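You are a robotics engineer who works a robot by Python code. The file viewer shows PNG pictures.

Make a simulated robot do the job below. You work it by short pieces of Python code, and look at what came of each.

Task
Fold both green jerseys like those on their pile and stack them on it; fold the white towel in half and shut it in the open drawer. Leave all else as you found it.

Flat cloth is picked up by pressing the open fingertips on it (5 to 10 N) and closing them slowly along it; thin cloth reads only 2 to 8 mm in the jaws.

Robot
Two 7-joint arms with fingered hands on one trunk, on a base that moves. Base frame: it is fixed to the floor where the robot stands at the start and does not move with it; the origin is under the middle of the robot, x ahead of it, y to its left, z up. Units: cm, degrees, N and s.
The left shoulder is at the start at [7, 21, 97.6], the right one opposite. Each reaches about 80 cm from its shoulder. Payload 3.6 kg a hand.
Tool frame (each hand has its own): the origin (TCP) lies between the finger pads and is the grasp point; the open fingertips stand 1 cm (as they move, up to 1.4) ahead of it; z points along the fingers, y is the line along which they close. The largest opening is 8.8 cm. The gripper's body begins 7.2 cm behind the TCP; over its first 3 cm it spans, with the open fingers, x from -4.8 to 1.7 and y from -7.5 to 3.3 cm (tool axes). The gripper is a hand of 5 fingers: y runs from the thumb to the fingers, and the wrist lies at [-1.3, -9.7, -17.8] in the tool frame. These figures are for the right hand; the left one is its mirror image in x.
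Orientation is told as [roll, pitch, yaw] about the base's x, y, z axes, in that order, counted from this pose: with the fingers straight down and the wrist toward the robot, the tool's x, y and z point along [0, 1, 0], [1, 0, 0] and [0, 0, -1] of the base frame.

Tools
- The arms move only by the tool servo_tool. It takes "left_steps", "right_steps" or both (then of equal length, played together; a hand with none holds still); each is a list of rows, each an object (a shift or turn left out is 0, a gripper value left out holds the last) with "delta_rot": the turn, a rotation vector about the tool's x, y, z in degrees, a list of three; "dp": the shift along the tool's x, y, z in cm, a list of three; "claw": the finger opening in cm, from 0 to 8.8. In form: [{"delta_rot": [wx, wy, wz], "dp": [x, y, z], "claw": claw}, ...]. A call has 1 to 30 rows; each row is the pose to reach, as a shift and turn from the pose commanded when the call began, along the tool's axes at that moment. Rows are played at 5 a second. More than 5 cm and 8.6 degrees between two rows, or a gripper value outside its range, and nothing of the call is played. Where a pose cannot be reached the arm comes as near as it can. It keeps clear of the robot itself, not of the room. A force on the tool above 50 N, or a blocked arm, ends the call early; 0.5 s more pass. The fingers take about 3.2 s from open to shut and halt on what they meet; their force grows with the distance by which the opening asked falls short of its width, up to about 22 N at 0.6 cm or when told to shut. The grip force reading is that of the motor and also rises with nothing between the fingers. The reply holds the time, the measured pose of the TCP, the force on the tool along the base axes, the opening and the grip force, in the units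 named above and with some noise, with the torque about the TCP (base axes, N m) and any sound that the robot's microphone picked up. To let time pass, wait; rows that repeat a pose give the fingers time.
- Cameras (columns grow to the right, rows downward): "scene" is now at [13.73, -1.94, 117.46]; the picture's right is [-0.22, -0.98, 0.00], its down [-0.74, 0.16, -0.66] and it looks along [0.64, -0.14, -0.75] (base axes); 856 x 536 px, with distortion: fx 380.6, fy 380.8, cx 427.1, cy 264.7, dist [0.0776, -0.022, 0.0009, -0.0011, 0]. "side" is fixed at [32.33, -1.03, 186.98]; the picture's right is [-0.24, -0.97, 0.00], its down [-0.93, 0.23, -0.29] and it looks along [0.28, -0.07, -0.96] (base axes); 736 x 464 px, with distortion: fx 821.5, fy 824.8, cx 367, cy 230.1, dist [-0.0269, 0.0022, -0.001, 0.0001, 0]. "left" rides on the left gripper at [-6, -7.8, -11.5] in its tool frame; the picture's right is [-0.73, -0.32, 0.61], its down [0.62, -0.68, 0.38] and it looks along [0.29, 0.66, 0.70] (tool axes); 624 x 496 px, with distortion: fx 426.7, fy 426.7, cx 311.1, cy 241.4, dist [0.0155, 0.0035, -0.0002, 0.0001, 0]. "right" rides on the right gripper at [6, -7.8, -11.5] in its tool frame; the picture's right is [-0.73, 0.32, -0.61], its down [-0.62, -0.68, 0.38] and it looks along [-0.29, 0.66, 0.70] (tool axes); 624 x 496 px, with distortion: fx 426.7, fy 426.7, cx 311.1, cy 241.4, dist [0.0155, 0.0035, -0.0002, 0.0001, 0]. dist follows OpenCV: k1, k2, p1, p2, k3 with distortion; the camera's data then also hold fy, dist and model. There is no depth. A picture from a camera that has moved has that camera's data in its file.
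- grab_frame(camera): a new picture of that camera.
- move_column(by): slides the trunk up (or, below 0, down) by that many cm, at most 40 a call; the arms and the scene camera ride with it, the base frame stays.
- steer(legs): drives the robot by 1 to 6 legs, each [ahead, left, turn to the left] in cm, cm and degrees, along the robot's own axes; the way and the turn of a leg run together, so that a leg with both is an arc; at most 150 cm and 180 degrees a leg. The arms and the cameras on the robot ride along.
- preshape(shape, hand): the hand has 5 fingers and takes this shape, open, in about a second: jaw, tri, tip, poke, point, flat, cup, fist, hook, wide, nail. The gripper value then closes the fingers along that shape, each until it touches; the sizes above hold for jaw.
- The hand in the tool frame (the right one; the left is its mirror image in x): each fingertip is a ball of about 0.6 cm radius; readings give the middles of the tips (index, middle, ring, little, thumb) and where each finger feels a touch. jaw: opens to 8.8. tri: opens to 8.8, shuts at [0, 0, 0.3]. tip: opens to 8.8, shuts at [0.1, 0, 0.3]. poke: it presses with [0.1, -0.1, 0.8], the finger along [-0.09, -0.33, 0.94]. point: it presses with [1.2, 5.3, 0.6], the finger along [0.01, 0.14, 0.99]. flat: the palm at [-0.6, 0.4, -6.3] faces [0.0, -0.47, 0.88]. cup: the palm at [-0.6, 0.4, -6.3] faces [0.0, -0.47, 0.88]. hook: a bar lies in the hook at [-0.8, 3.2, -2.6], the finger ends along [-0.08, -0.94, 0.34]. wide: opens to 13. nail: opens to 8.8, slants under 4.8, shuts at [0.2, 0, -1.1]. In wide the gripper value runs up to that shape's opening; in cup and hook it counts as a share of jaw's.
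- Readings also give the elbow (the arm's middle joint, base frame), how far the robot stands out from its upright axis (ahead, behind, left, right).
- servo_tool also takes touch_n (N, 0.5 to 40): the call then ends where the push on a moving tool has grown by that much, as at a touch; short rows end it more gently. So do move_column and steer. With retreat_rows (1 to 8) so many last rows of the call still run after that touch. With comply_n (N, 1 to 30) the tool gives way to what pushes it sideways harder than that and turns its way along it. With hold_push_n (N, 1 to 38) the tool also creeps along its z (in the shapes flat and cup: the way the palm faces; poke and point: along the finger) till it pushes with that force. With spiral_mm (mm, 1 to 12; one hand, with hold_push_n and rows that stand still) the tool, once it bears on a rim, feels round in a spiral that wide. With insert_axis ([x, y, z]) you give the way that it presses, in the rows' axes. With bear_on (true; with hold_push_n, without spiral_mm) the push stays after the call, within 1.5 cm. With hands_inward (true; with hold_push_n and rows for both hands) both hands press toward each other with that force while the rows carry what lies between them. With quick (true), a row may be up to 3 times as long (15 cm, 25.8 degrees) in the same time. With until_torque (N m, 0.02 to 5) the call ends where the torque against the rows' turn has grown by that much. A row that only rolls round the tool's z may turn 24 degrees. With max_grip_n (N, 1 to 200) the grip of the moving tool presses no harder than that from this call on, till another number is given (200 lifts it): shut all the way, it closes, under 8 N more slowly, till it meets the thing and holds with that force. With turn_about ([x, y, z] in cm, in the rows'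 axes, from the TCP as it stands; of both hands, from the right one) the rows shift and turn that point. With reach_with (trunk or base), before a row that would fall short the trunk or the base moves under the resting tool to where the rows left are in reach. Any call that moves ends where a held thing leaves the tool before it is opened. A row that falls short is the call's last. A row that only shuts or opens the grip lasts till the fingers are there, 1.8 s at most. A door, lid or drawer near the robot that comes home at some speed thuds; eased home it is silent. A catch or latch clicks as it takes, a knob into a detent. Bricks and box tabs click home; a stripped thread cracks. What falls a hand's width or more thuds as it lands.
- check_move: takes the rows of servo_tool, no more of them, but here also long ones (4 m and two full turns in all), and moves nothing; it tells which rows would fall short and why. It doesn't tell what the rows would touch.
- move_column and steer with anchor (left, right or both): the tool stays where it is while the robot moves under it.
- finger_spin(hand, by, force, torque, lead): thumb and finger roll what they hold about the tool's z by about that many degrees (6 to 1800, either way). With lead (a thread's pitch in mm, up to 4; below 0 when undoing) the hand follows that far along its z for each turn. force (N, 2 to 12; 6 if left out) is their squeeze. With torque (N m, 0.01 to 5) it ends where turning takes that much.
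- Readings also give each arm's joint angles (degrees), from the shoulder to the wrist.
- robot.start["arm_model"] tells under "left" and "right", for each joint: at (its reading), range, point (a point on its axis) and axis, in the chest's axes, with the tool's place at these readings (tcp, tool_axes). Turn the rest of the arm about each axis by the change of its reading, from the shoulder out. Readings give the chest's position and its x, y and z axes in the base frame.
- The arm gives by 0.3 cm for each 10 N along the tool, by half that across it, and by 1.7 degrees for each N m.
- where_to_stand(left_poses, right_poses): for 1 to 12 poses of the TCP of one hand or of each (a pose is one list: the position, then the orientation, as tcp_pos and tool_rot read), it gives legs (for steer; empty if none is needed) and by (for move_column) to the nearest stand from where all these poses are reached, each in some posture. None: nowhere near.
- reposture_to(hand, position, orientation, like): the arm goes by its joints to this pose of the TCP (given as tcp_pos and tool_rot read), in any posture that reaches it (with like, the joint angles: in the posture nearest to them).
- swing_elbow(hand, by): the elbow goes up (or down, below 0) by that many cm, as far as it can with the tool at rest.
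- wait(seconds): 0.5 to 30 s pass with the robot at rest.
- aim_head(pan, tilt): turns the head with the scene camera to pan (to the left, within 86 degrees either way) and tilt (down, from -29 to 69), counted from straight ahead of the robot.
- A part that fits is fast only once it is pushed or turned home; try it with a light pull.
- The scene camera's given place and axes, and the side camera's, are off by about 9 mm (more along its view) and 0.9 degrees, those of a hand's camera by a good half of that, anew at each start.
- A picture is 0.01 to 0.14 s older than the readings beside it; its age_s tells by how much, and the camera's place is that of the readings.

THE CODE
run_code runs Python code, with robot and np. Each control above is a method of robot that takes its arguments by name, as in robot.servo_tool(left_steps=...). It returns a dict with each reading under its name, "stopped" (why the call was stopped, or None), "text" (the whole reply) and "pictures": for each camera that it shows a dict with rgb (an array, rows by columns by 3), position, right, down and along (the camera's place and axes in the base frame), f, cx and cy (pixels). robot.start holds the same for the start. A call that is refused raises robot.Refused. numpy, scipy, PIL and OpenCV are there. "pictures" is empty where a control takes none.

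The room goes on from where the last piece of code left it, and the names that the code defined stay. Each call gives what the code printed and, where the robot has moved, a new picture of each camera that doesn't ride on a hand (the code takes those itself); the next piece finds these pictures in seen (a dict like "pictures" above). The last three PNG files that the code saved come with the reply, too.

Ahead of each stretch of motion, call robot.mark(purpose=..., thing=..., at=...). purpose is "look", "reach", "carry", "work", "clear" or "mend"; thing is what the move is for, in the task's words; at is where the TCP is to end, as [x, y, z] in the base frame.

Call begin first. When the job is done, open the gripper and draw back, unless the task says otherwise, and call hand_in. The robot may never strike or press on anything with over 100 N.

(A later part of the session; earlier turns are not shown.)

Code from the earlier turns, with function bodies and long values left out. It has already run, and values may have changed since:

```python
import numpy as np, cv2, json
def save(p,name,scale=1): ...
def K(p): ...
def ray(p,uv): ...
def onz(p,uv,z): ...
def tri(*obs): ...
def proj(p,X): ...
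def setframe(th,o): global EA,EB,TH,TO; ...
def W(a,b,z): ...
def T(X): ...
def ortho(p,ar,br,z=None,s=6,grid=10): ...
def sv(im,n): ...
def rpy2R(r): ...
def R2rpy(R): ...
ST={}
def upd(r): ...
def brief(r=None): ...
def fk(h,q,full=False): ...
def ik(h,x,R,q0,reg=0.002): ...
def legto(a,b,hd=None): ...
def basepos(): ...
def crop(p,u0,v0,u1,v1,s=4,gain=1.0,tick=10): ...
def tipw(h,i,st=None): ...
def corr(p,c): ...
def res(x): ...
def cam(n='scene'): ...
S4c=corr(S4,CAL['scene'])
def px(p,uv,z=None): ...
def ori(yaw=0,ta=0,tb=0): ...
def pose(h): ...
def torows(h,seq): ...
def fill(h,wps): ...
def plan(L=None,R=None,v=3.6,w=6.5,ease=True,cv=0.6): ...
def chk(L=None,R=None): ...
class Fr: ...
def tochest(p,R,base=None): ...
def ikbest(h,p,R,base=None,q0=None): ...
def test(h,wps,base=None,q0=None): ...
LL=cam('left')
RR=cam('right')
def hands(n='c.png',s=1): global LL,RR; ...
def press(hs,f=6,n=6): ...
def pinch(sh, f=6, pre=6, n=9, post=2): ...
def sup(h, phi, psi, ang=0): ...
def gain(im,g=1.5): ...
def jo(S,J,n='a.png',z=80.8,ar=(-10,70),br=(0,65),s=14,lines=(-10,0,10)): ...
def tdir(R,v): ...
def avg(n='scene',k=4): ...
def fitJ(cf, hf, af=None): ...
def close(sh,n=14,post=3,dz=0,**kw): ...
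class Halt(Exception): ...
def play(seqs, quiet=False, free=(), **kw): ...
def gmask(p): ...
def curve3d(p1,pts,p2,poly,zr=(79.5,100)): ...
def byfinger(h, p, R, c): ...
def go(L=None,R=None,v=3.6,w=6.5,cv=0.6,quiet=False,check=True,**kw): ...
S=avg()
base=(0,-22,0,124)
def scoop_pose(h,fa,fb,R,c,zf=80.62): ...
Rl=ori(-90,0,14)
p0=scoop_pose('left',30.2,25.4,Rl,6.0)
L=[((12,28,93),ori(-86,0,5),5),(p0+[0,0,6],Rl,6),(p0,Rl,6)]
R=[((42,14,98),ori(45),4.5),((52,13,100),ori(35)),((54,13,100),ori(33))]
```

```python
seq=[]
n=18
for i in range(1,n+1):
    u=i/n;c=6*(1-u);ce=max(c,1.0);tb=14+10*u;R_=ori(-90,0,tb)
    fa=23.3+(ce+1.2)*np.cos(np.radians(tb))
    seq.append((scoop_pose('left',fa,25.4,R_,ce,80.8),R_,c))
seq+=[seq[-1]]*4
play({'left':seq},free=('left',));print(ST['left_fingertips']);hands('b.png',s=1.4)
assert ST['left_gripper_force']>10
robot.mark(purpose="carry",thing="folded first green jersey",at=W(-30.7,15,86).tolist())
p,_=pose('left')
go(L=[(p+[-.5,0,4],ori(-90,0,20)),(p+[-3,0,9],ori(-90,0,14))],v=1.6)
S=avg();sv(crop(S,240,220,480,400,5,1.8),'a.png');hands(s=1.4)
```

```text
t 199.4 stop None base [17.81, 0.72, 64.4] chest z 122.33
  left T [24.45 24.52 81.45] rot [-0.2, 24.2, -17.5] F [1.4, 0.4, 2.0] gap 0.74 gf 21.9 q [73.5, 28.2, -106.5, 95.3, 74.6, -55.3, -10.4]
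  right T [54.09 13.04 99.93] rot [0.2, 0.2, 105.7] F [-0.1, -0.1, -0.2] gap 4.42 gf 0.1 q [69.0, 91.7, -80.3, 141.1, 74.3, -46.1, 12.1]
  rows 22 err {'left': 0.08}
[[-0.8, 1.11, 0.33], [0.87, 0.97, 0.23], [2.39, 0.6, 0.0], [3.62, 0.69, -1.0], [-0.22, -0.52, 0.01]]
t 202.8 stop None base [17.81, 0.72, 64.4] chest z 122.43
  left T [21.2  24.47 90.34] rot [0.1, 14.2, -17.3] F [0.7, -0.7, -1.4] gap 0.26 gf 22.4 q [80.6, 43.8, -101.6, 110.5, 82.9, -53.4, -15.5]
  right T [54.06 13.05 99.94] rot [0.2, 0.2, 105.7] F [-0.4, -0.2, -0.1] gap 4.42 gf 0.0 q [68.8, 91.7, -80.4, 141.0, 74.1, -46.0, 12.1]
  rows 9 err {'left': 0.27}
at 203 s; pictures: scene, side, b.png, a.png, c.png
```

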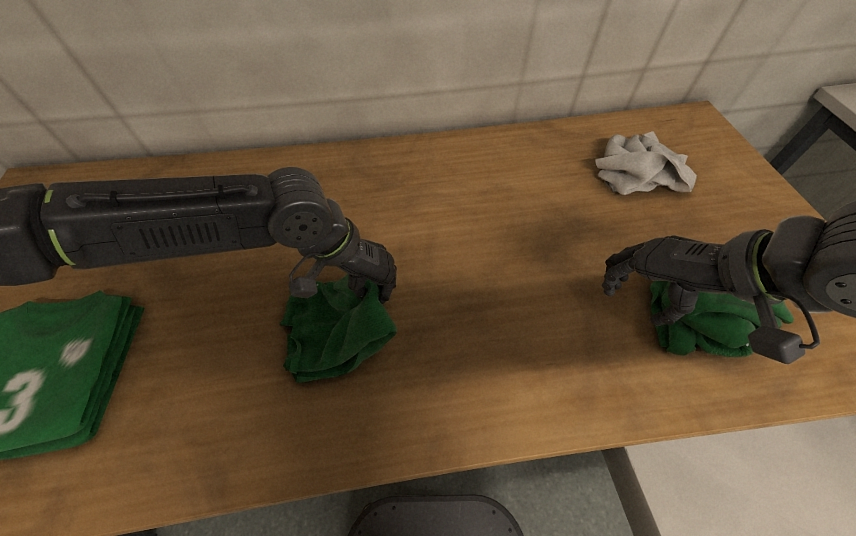

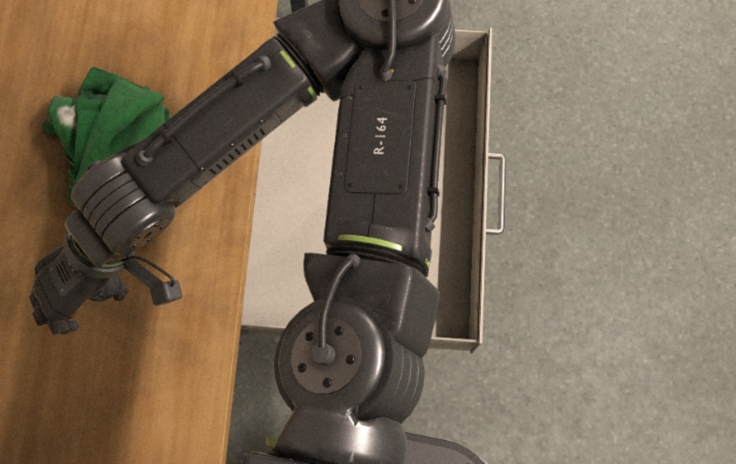

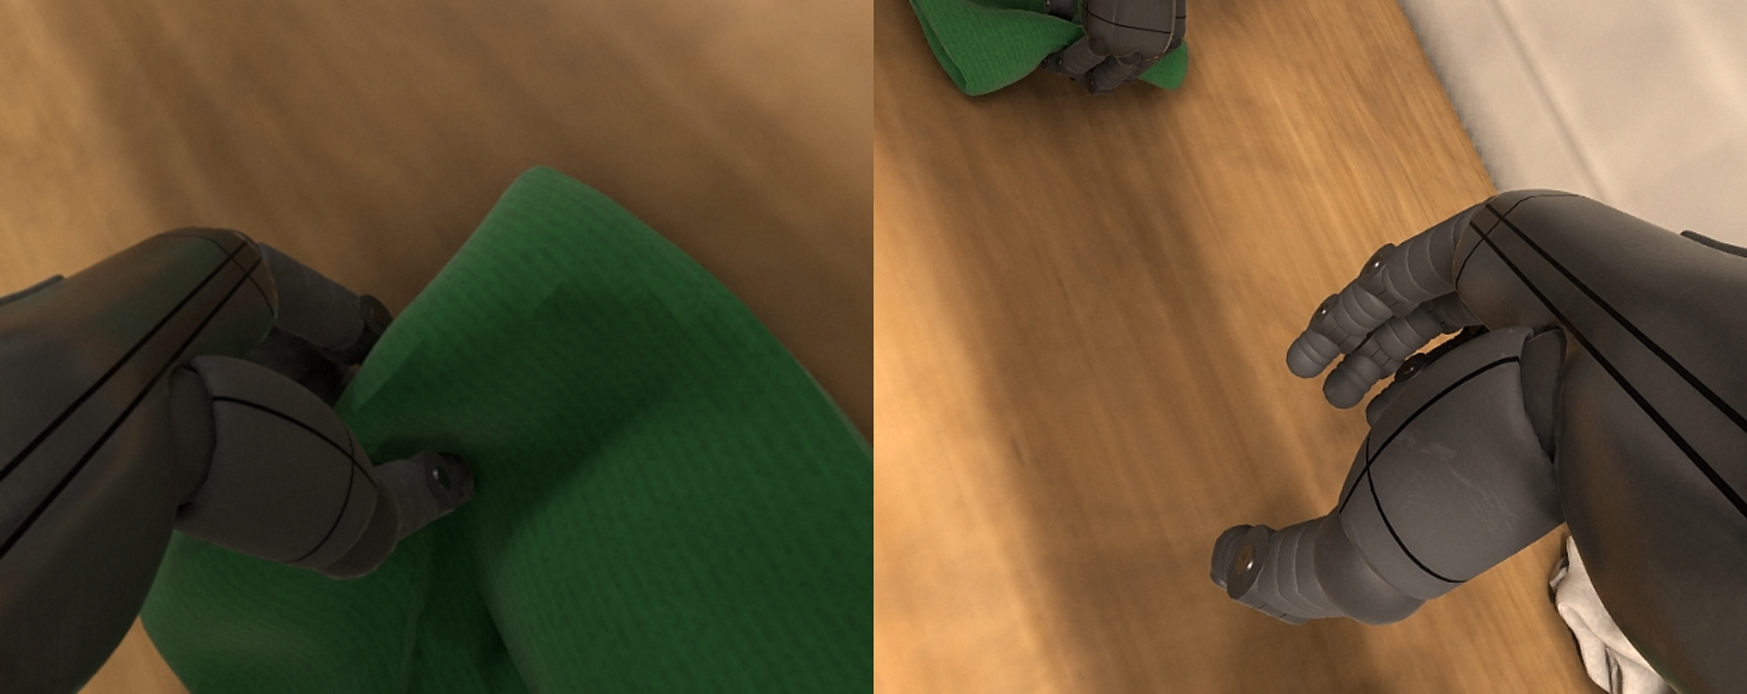

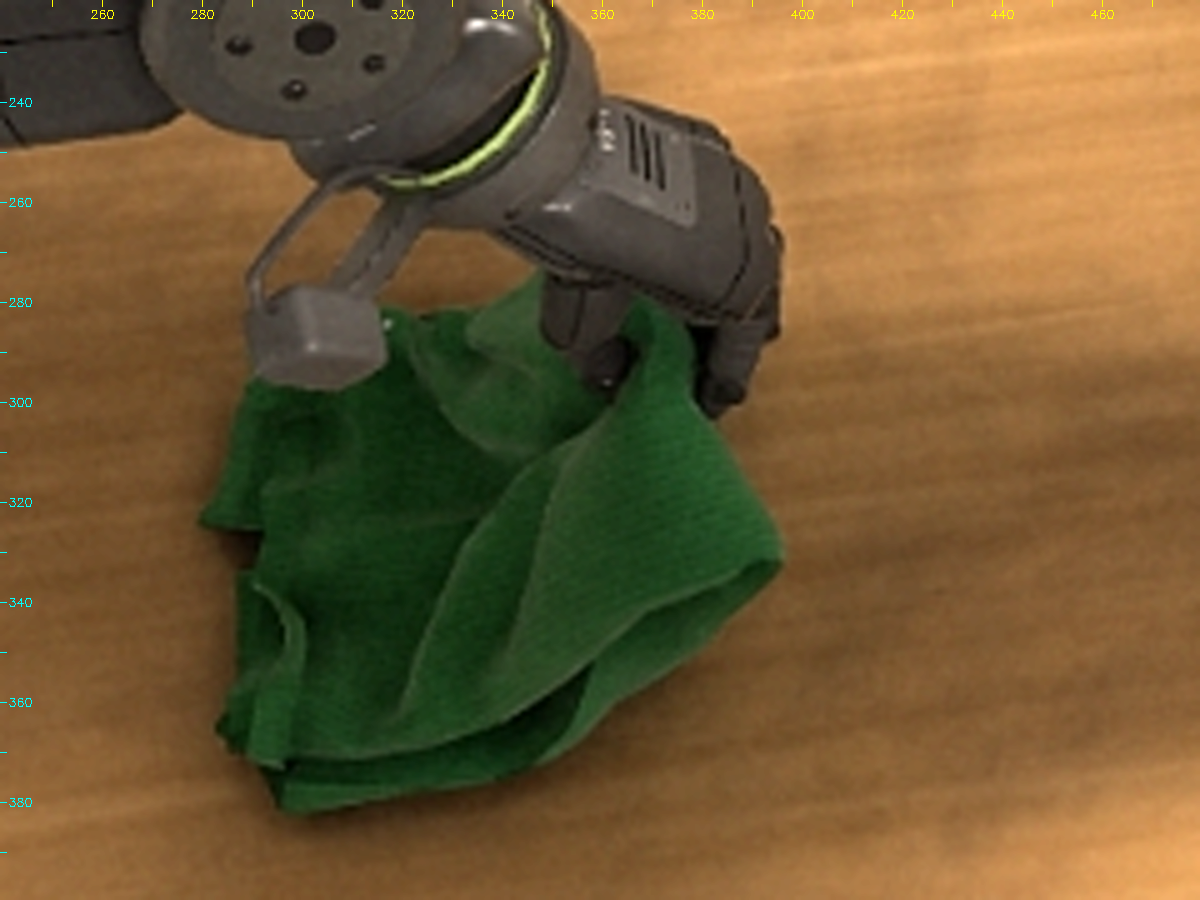

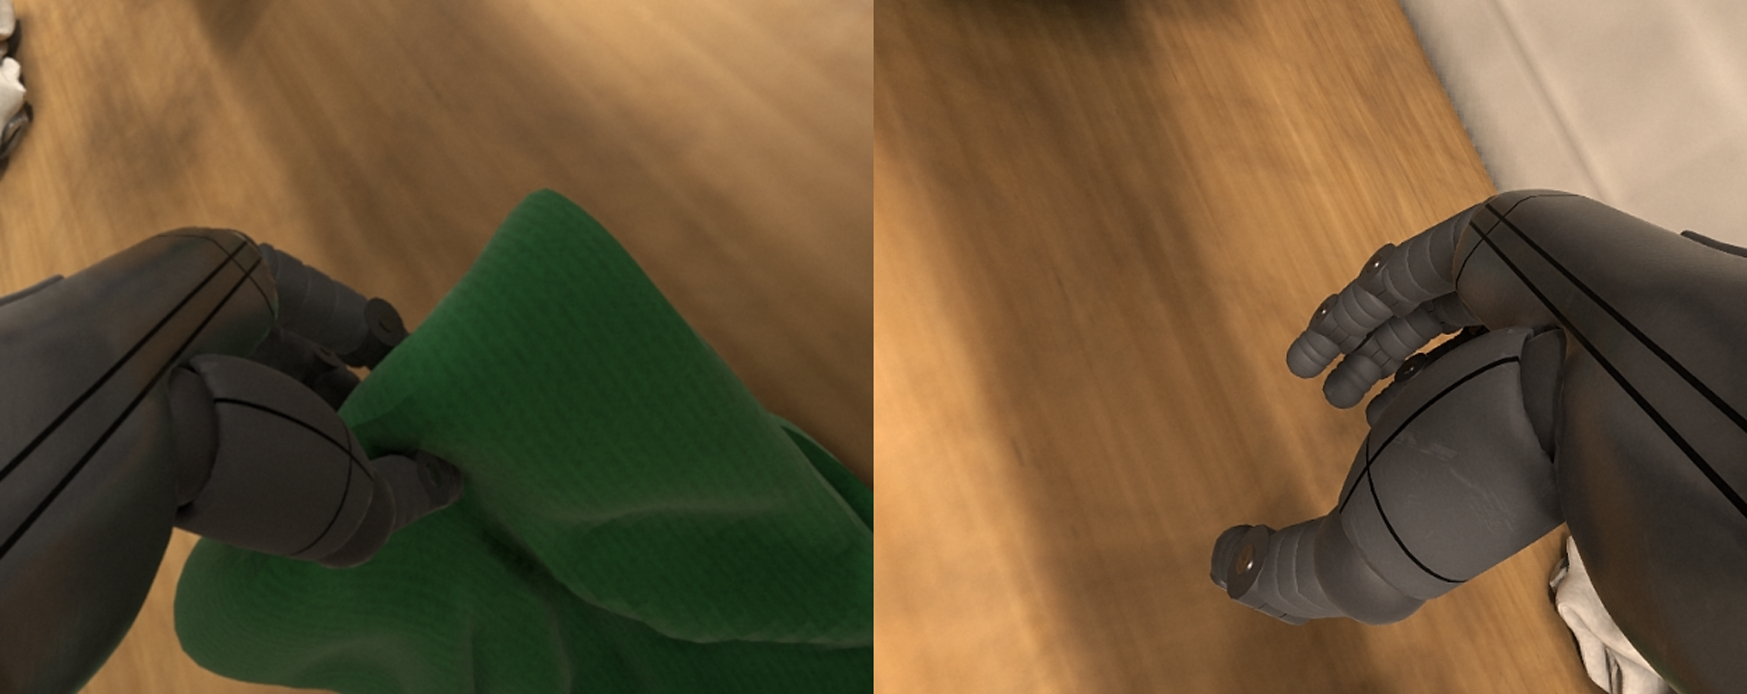

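```python
go(L=[((16,24.6,97),ori(-90,0,8)),((10,24.8,102),ori(-90,0,2)),((7,25,105.5),ori(-88,0,0))],v=1.7)
S=avg();sv(crop(S,150,180,480,420,4,1.8),'a.png');hands(s=1.4)
```

```text
t 206.7 stop None base [17.81, 0.72, 64.4] chest z 122.42
  left T [  6.9   25.05 105.41] rot [-0.1, 0.0, -15.8] F [0.1, -0.3, -1.6] gap 0.19 gf 22.0 q [87.0, 76.6, -85.0, 116.5, 115.9, -64.7, -45.9]
  right T [53.99 13.06 99.95] rot [0.2, 0.2, 105.7] F [-0.1, -0.2, 0.1] gap 4.42 gf 0.1 q [68.8, 91.6, -80.4, 140.9, 74.1, -46.0, 12.1]
  rows 15 err {'left': 0.15}
at 207 s; pictures: scene, side, a.png, c.png
```

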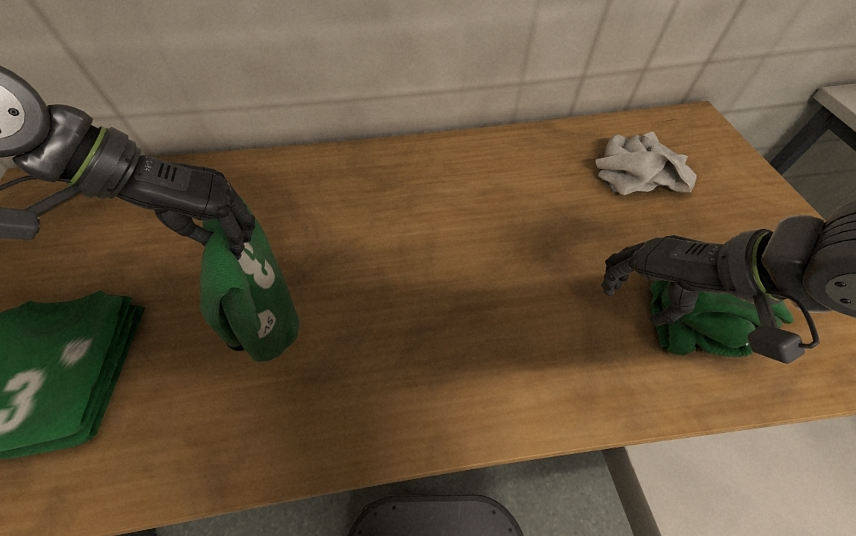

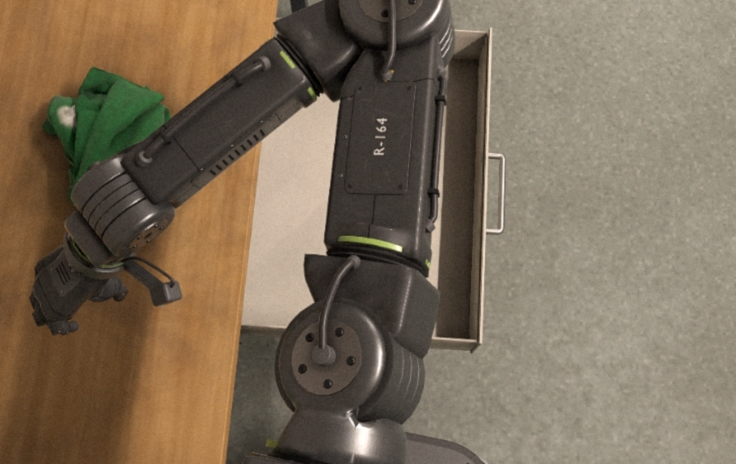

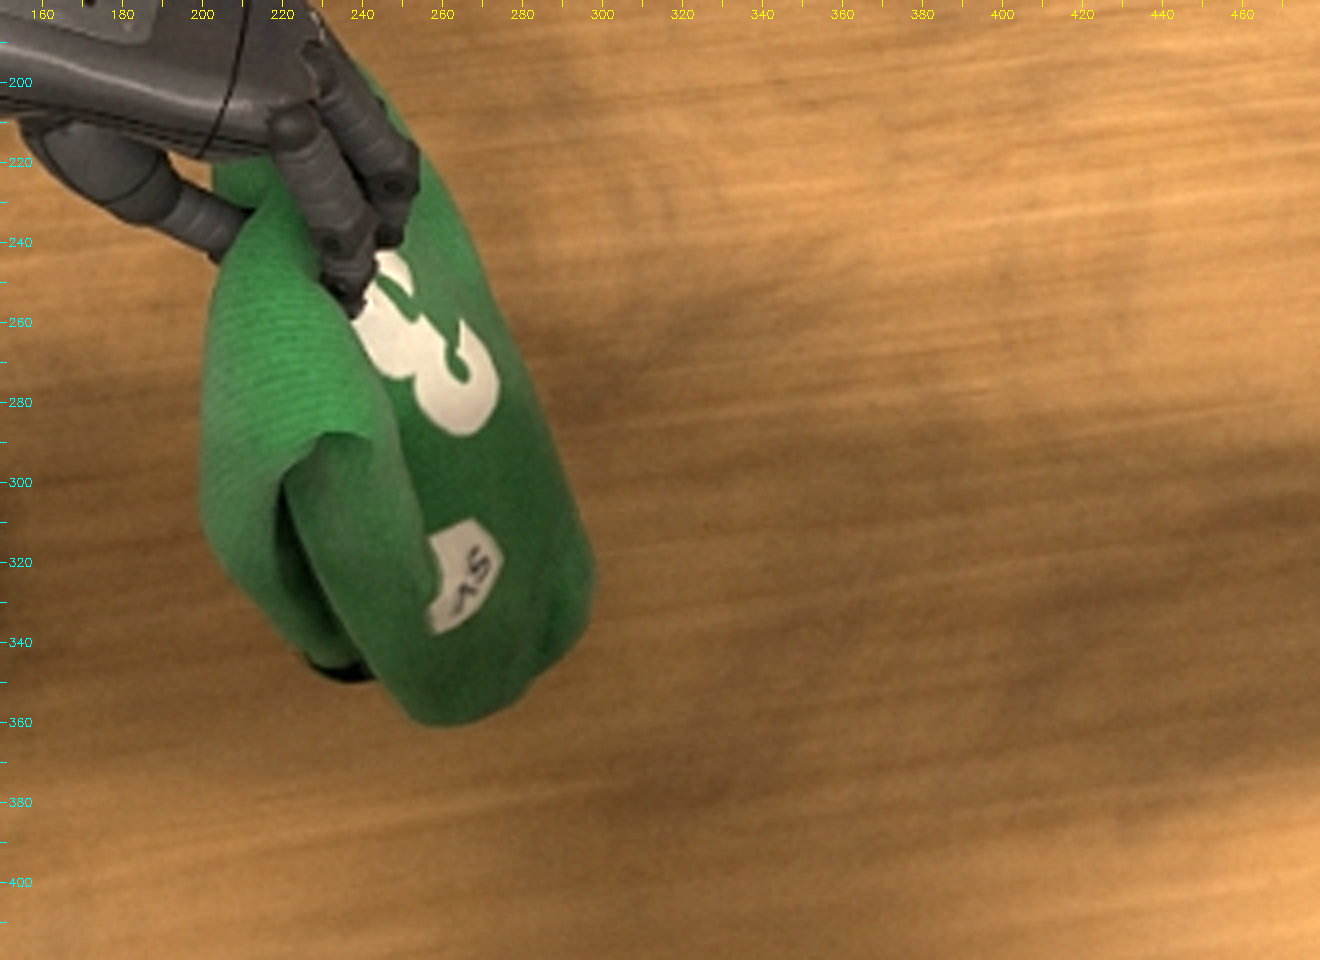

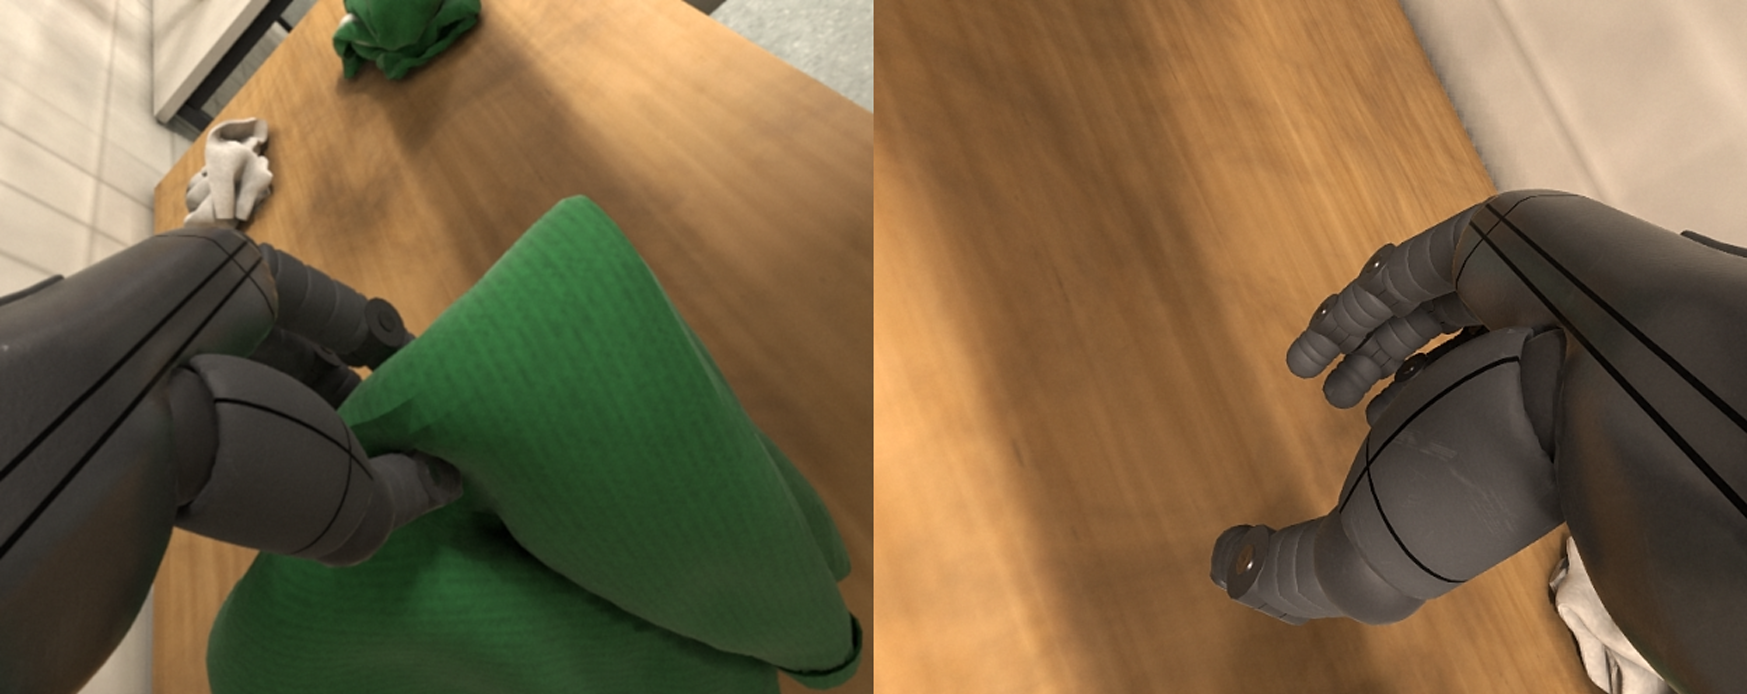

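```python
A=-30.7
lay=[((A,47,104),ori(0,0)),((A,44,102),ori(0,3)),((A,34,101.5),ori(0,10)),((A,26,97.5),ori(0,18)),((A,20.5,91.5),ori(0,25)),((A,17,85.5),ori(0,30)),((A,10,85.5),ori(0,30))]
for base in((0,-27,0,118),(-4,-30,5,115),(4,-26,12,118)):
    print(base);test('left',lay,base)
```

```text
(0, -27, 0, 118)
left [-30.7  47.  104. ] [ 94.  28. -92.  36.  86. -57.   9.] err 0.0 0.0 margin 24
left [-30.7  44.  102. ] [ 92.  41. -92.  60.  77. -53.  24.] err 0.0 0.0 margin 28
left [-30.7  34.  101.5] [ 90.  63. -91. 100.  57. -53.  48.] err 0.0 0.0 margin 28
left [-30.7  26.   97.5] [ 73.  77. -85. 122.  32. -50.  67.] err 0.0 0.0 margin 22
left [-30.7  20.5  91.5] [ 52.  83. -82. 130.  -3. -47.  91.] err 0.0 0.0 margin 14
left [-30.7  17.   85.5] [ 29.  81. -76. 128. -32. -50. 110.] err 0.0 0.0 margin 16
left [-30.7  10.   85.5] [ 16.  88. -75. 136. -45. -57. 118.] err 0.0 0.0 margin 8
(-4, -30, 5, 115)
left [-30.7  47.  104. ] [ 94.   6. -77.  11.  77. -58.   0.] err 2.2 2.6 margin 9
left [-30.7  44.  102. ] [ 93.  17. -88.  33.  81. -55.  13.] err 0.0 0.0 margin 26
left [-30.7  34.  101.5] [ 96.  46. -94.  88.  61. -55.  49.] err 0.0 0.0 margin 26
left [-30.7  26.   97.5] [ 86.  60. -92. 115.  36. -55.  68.] err 0.0 0.0 margin 26
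left [-30.7  20.5  91.5] [ 65.  68. -86. 127.   9. -55.  82.] err 0.0 0.0 margin 17
left [-30.7  17.   85.5] [ 41.  68. -76. 127. -16. -54.  91.] err 0.0 0.0 margin 17
left [-30.7  10.   85.5] [ 19.  75. -63. 138. -25. -57.  93.] err 0.0 0.0 margin 6
(4, -26, 12, 118)
left [-30.7  47.  104. ] [ 92.   6. -79.  11.  84. -55.  -8.] err 2.0 2.3 margin 9
left [-30.7  44.  102. ] [ 90.  18. -85.  34.  83. -53.   5.] err 0.0 0.0 margin 28
left [-30.7  34.  101.5] [ 87.  48. -87.  87.  62. -50.  37.] err 0.0 0.0 margin 31
left [-30.7  26.   97.5] [ 73.  63. -81. 112.  38. -46.  55.] err 0.0 0.0 margin 32
left [-30.7  20.5  91.5] [ 52.  71. -76. 121.   8. -40.  75.] err 0.0 0.0 margin 23
left [-30.7  17.   85.5] [ 31.  71. -68. 120. -23. -37.  94.] err 0.0 0.0 margin 24
left [-30.7  10.   85.5] [ 18.  81. -66. 130. -37. -40. 106.] err 0.0 0.0 margin 14
at 207 s; pictures: none, as the robot has not moved
```

```python
def drive(a,b,hd=0):
    assert min(pose('left')[0][2],pose('right')[0][2])>88,'hands low'
    r=upd(robot.steer(legs=[legto(a,b,72.5+hd)]));print('base',basepos(),r['stopped'])
    if r['stopped']: raise Halt(r['stopped'])
go(L=[((4,31,107.5),ori(-60)),((2,42,108),ori(-15))],v=2.4,w=5.5,quiet=True)
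drive(2,-26,0);brief()
upd(robot.aim_head(pan=22,tilt=50))
go(L=[((A,45.5,106.5),ori(0,0))],v=1.5)
S=avg();sv(crop(S,150,80,600,420,3,1.8),'a.png');hands(s=1.4)
```

```text
base (array([  1.79, -25.71]), np.float64(-0.5999999999999943)) None
t 213.3 stop None base [-6.02, 1.94, 71.9] chest z 122.39
  left T [-29.38  32.23 108.03] rot [-0.3, -0.4, 65.1] F [-0.6, -0.3, -0.7] gap 0.17 gf 22.4 q [96.3, 65.6, -91.8, 99.7, 74.8, -60.3, 31.7]
  right T [26.03 10.39 99.99] rot [0.1, 0.3, 113.2] F [-0.5, 0.1, -0.1] gap 4.42 gf 0.1 q [69.5, 91.6, -80.9, 141.0, 74.1, -46.1, 12.1]
t 217.7 stop None base [-6.01, 1.94, 71.9] chest z 122.42
  left T [-30.67  45.45 106.54] rot [0.0, 0.1, 72.5] F [-0.4, -0.6, -0.7] gap 0.14 gf 22.3 q [92.7, 40.8, -91.1, 56.0, 80.1, -56.3, 18.9]
  right T [26.18 10.41 99.94] rot [0.1, 0.2, 113.2] F [-0.5, 0.0, 0.1] gap 4.42 gf 0.1 q [69.4, 91.7, -80.9, 141.1, 74.1, -46.0, 12.2]
  rows 11 err {'left': 0.07}
at 219 s; pictures: scene, side, a.png, c.png
```

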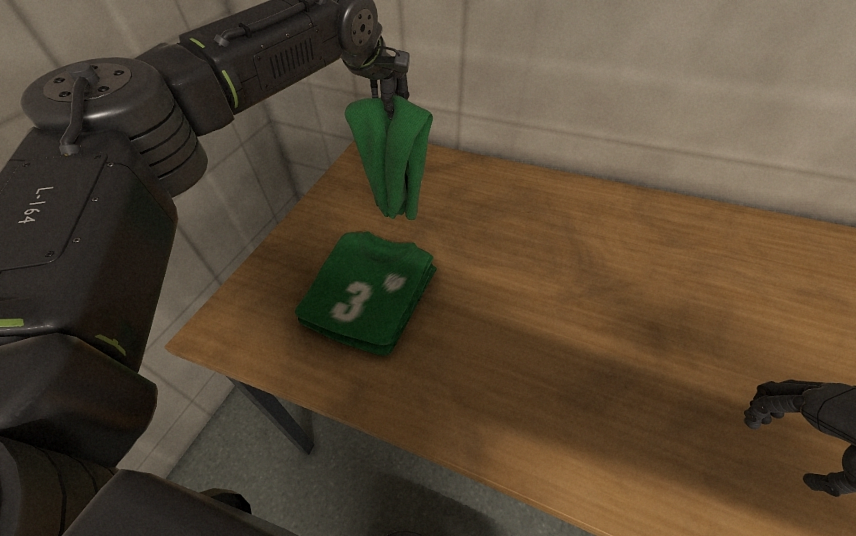

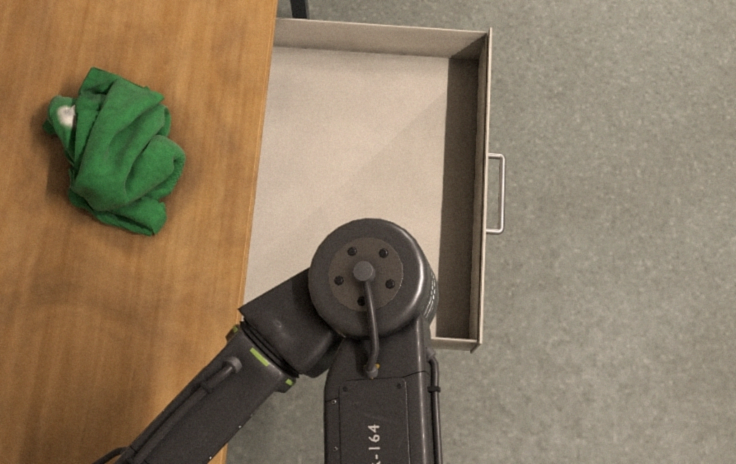

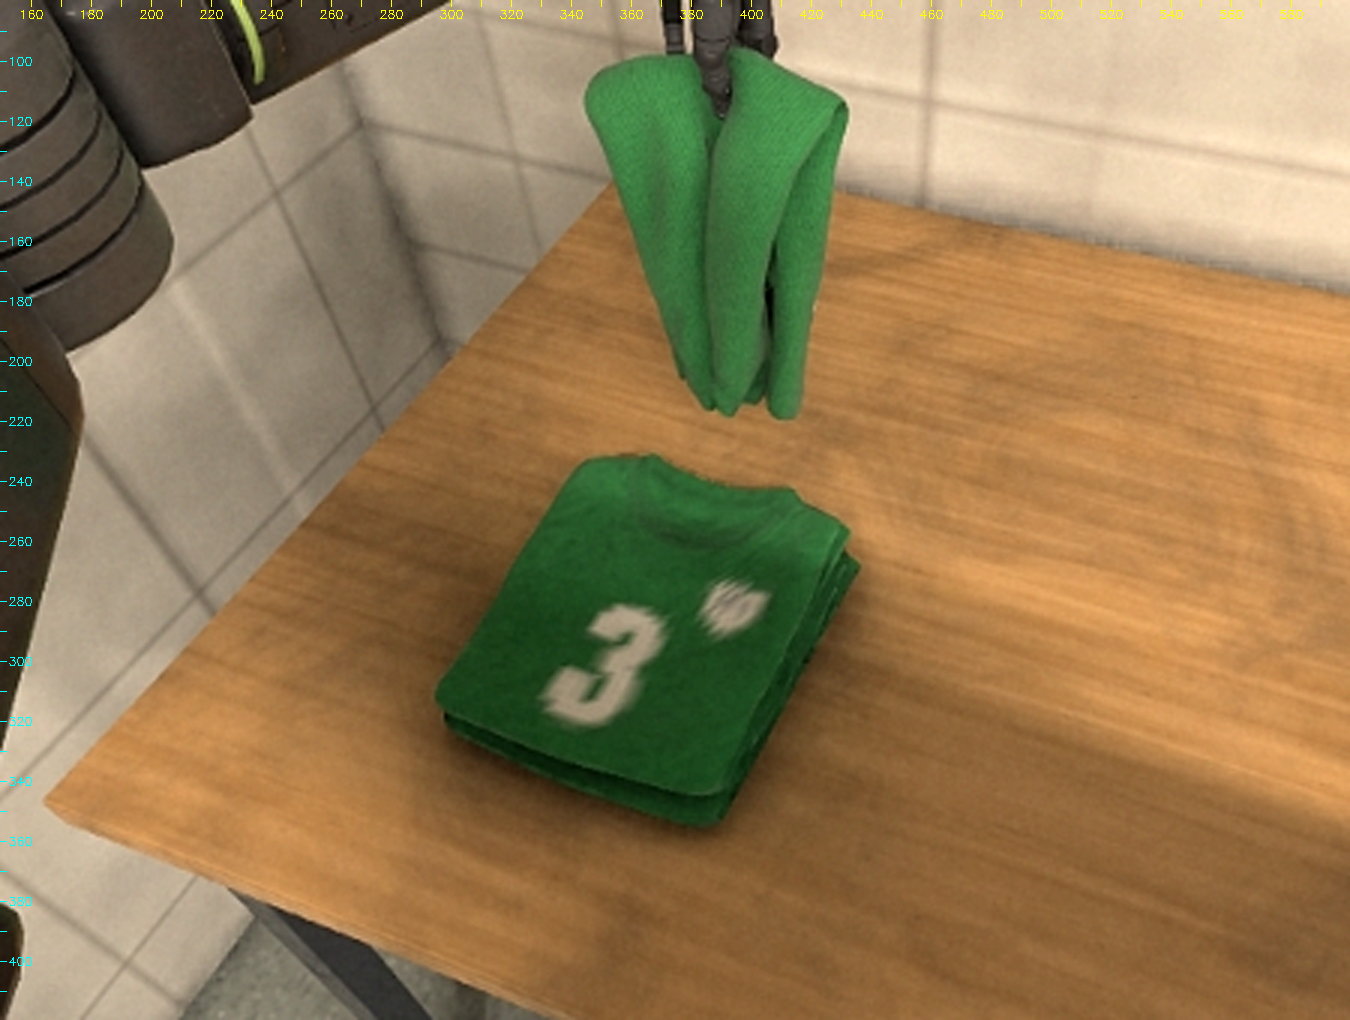

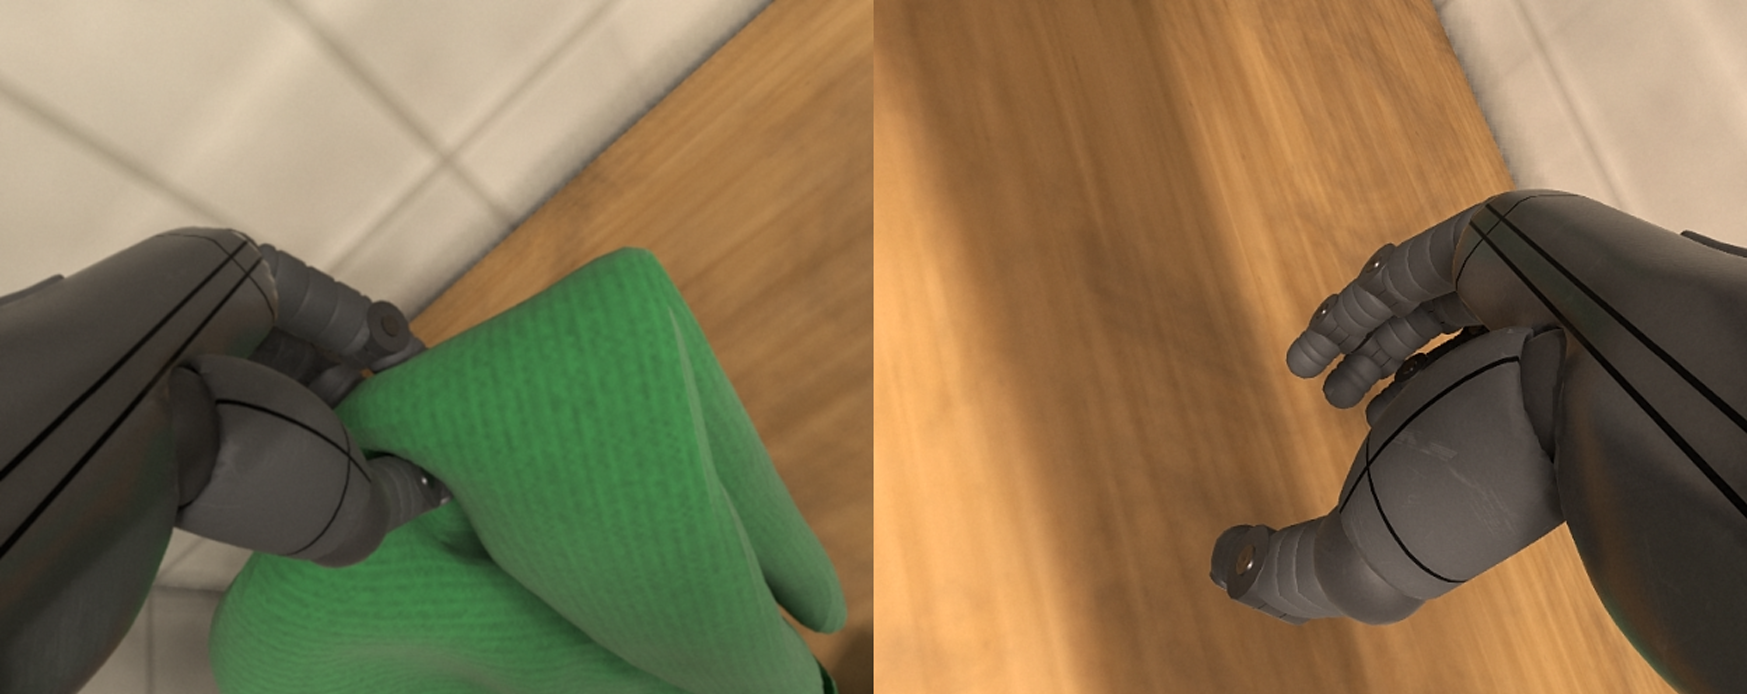

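```python
def onb(p,uv,b):
    o,v=ray(p,uv);o=T(o);v=np.array([v@EA,v@EB,v[2]]);return o+v*(b-o[1])/v[1]
for uv in((392,218),(377,206),(411,219),(346,112),(432,114)): print(uv,onb(S,uv,42),onb(S,uv,46))
for uv in((367,231.5),(413,243),(295,312),(393,343),(433,257)): print(px(S,uv,83))
print(T(tri((S,(367,231.5)),(S4c,(136,211)))[0]),T(tri((S,(413,243)),(S4c,(194.5,211)))[0]),T(tri((S,(330,313)),(S4c,(91,314)))[0]),T(tri((S,(393,282)),(S4c,(171,257)))[0]))
```

```text
(392, 218) [-32.2   42.    84.26] [-34.42  46.    79.99]
(377, 206) [-35.52  42.    86.73] [-37.98  46.    82.64]
(411, 219) [-27.6   42.    85.46] [-29.48  46.    81.27]
(346, 112) [-38.72  42.   107.42] [-41.42  46.   104.85]
(432, 114) [-22.6  42.  110.1] [-24.11  46.   107.72]
[-36.22  37.42  83.  ]
[-25.5   37.72  83.  ]
[-39.21  14.38  83.  ]
[-19.81  14.79  83.  ]
[-20.15  35.51  83.  ]
[-36.2   37.54  83.09] [-25.53  37.89  82.96] [-32.55  15.59  84.  ] [-24.91  26.32  83.85]
at 219 s; pictures: none, as the robot has not moved
```

```python
A=-29.5
lay=[((A,46.5,103.6),ori(0,2)),((A,38,102.3),ori(0,8)),((A,30,99.3),ori(0,15))]
lay2=[((A,23,94),ori(0,22)),((A,18.7,89),ori(0,27)),((A,16.8,86.3),ori(0,30))]
chk(L=lay+lay2)
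go(L=lay,v=1.6,w=4)
S=avg();sv(crop(S,200,120,520,400,4,1.8),'a.png');hands(s=1.4)
```

```text
every row is in reach
left fingertips at the last pose, as now bent (base frame): [[-21.8, 52.2, 86.2], [-23.6, 53.3, 86.4], [-25.1, 53.0, 86.3], [-26.5, 52.9, 87.3], [-23.4, 51.9, 86.1]]
t 223.0 stop None base [-6.01, 1.94, 71.9] chest z 122.3
  left T [-29.48  30.06  99.25] rot [-0.2, -15.0, 72.7] F [-0.4, 0.4, -0.4] gap 0.14 gf 22.7 q [80.4, 73.5, -94.6, 114.6, 34.0, -46.3, 66.8]
  right T [26.14 10.43 99.93] rot [0.2, 0.2, 113.2] F [0.0, 0.1, 0.1] gap 4.42 gf 0.0 q [69.6, 91.6, -80.8, 140.9, 74.4, -46.2, 12.1]
  rows 15 err {'left': 0.08}
at 223 s; pictures: scene, side, a.png, c.png
```

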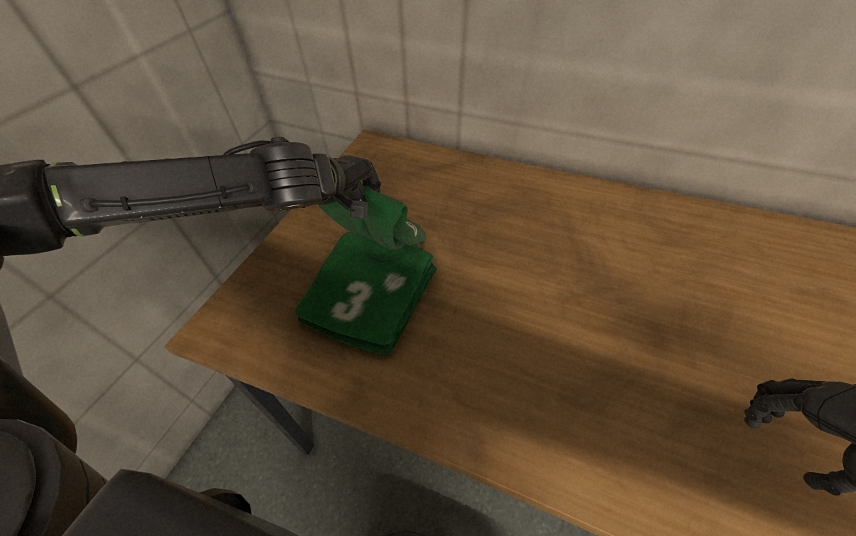

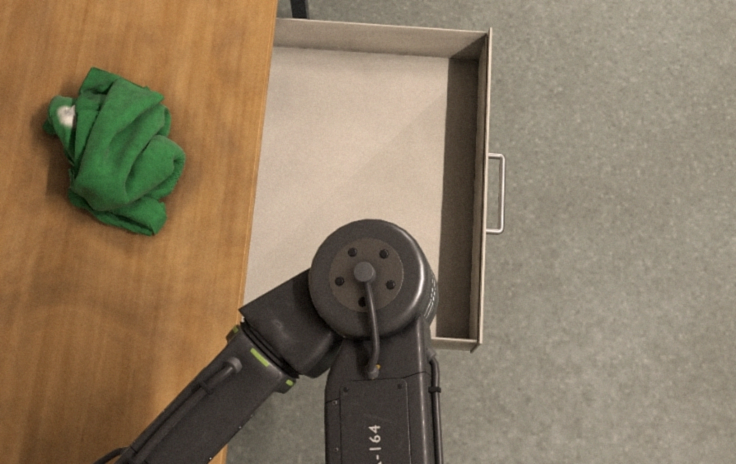

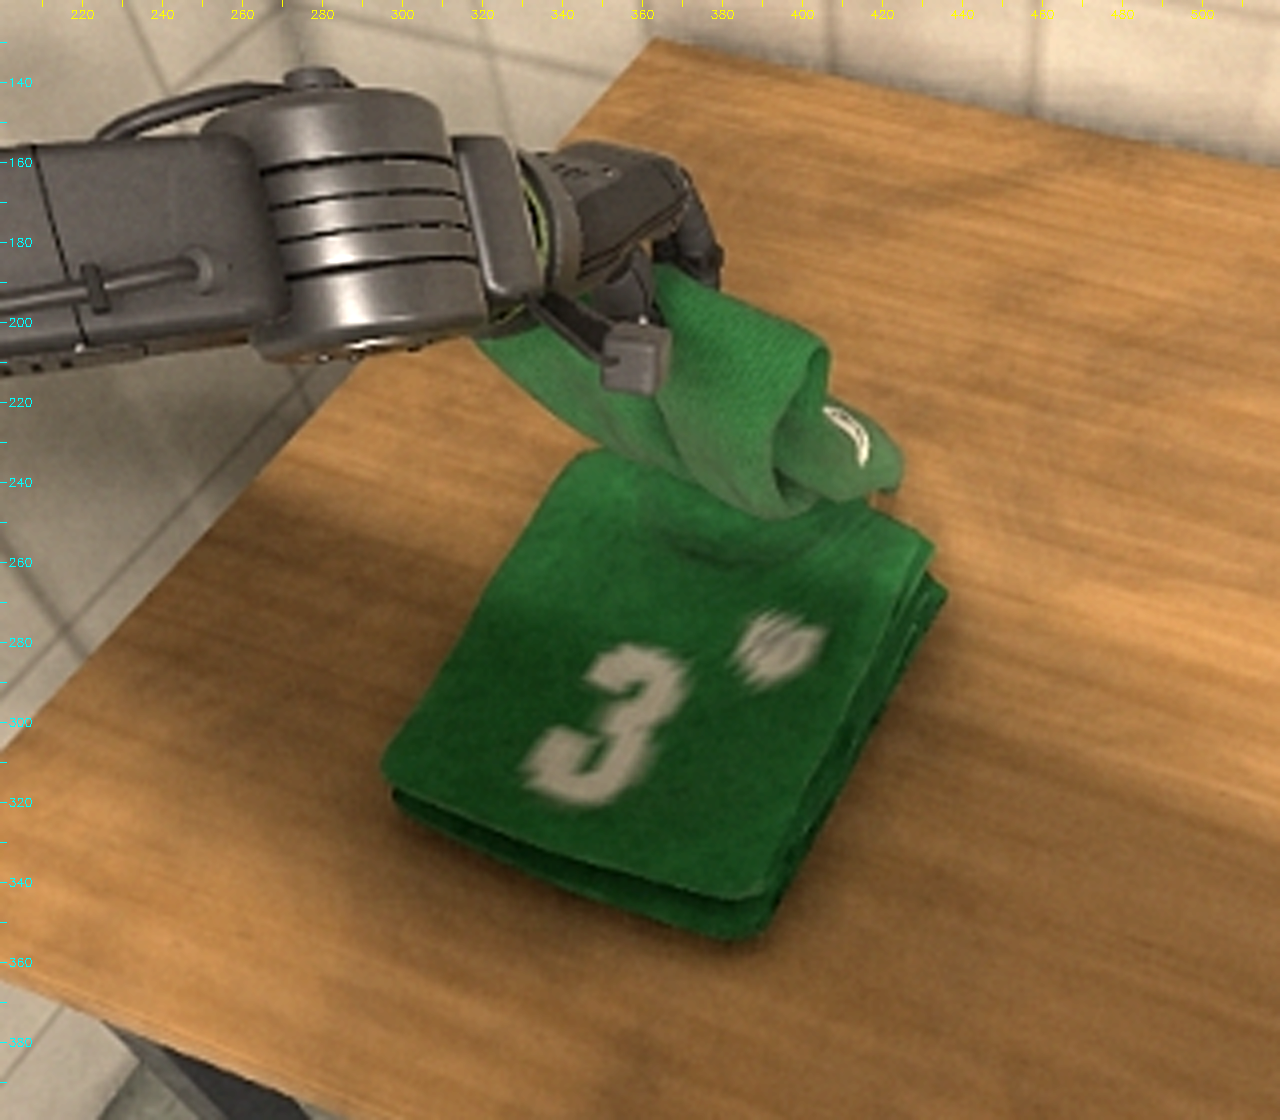

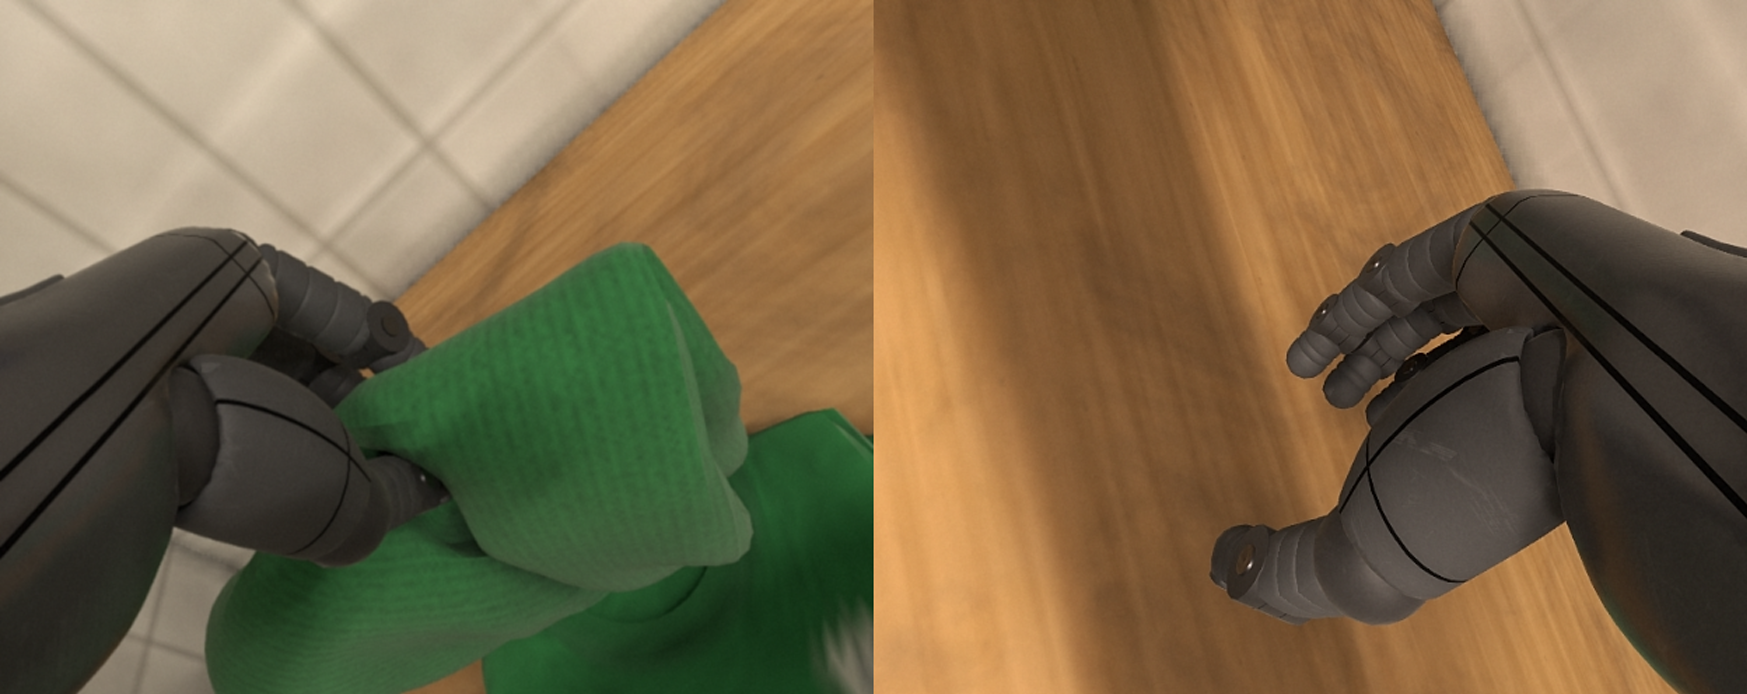

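```python
go(L=lay2,v=1.5,w=4)
S=avg();sv(crop(S,200,120,520,400,4,1.8),'a.png');hands(s=1.4)
```

```text
t 226.6 stop None base [-6.01, 1.94, 71.9] chest z 122.42
  left T [-29.59  16.85  86.32] rot [0.1, -30.0, 72.4] F [0.3, 1.3, 2.9] gap 0.14 gf 21.9 q [50.4, 79.7, -106.7, 123.9, -42.0, -54.5, 121.5]
  right T [26.17 10.41 99.93] rot [0.2, 0.2, 113.2] F [-0.5, 0.3, 0.3] gap 4.42 gf 0.0 q [69.4, 91.4, -81.0, 140.8, 74.1, -46.0, 12.1]
  rows 15 err {'left': 0.1}
at 227 s; pictures: scene, side, a.png, c.png
```

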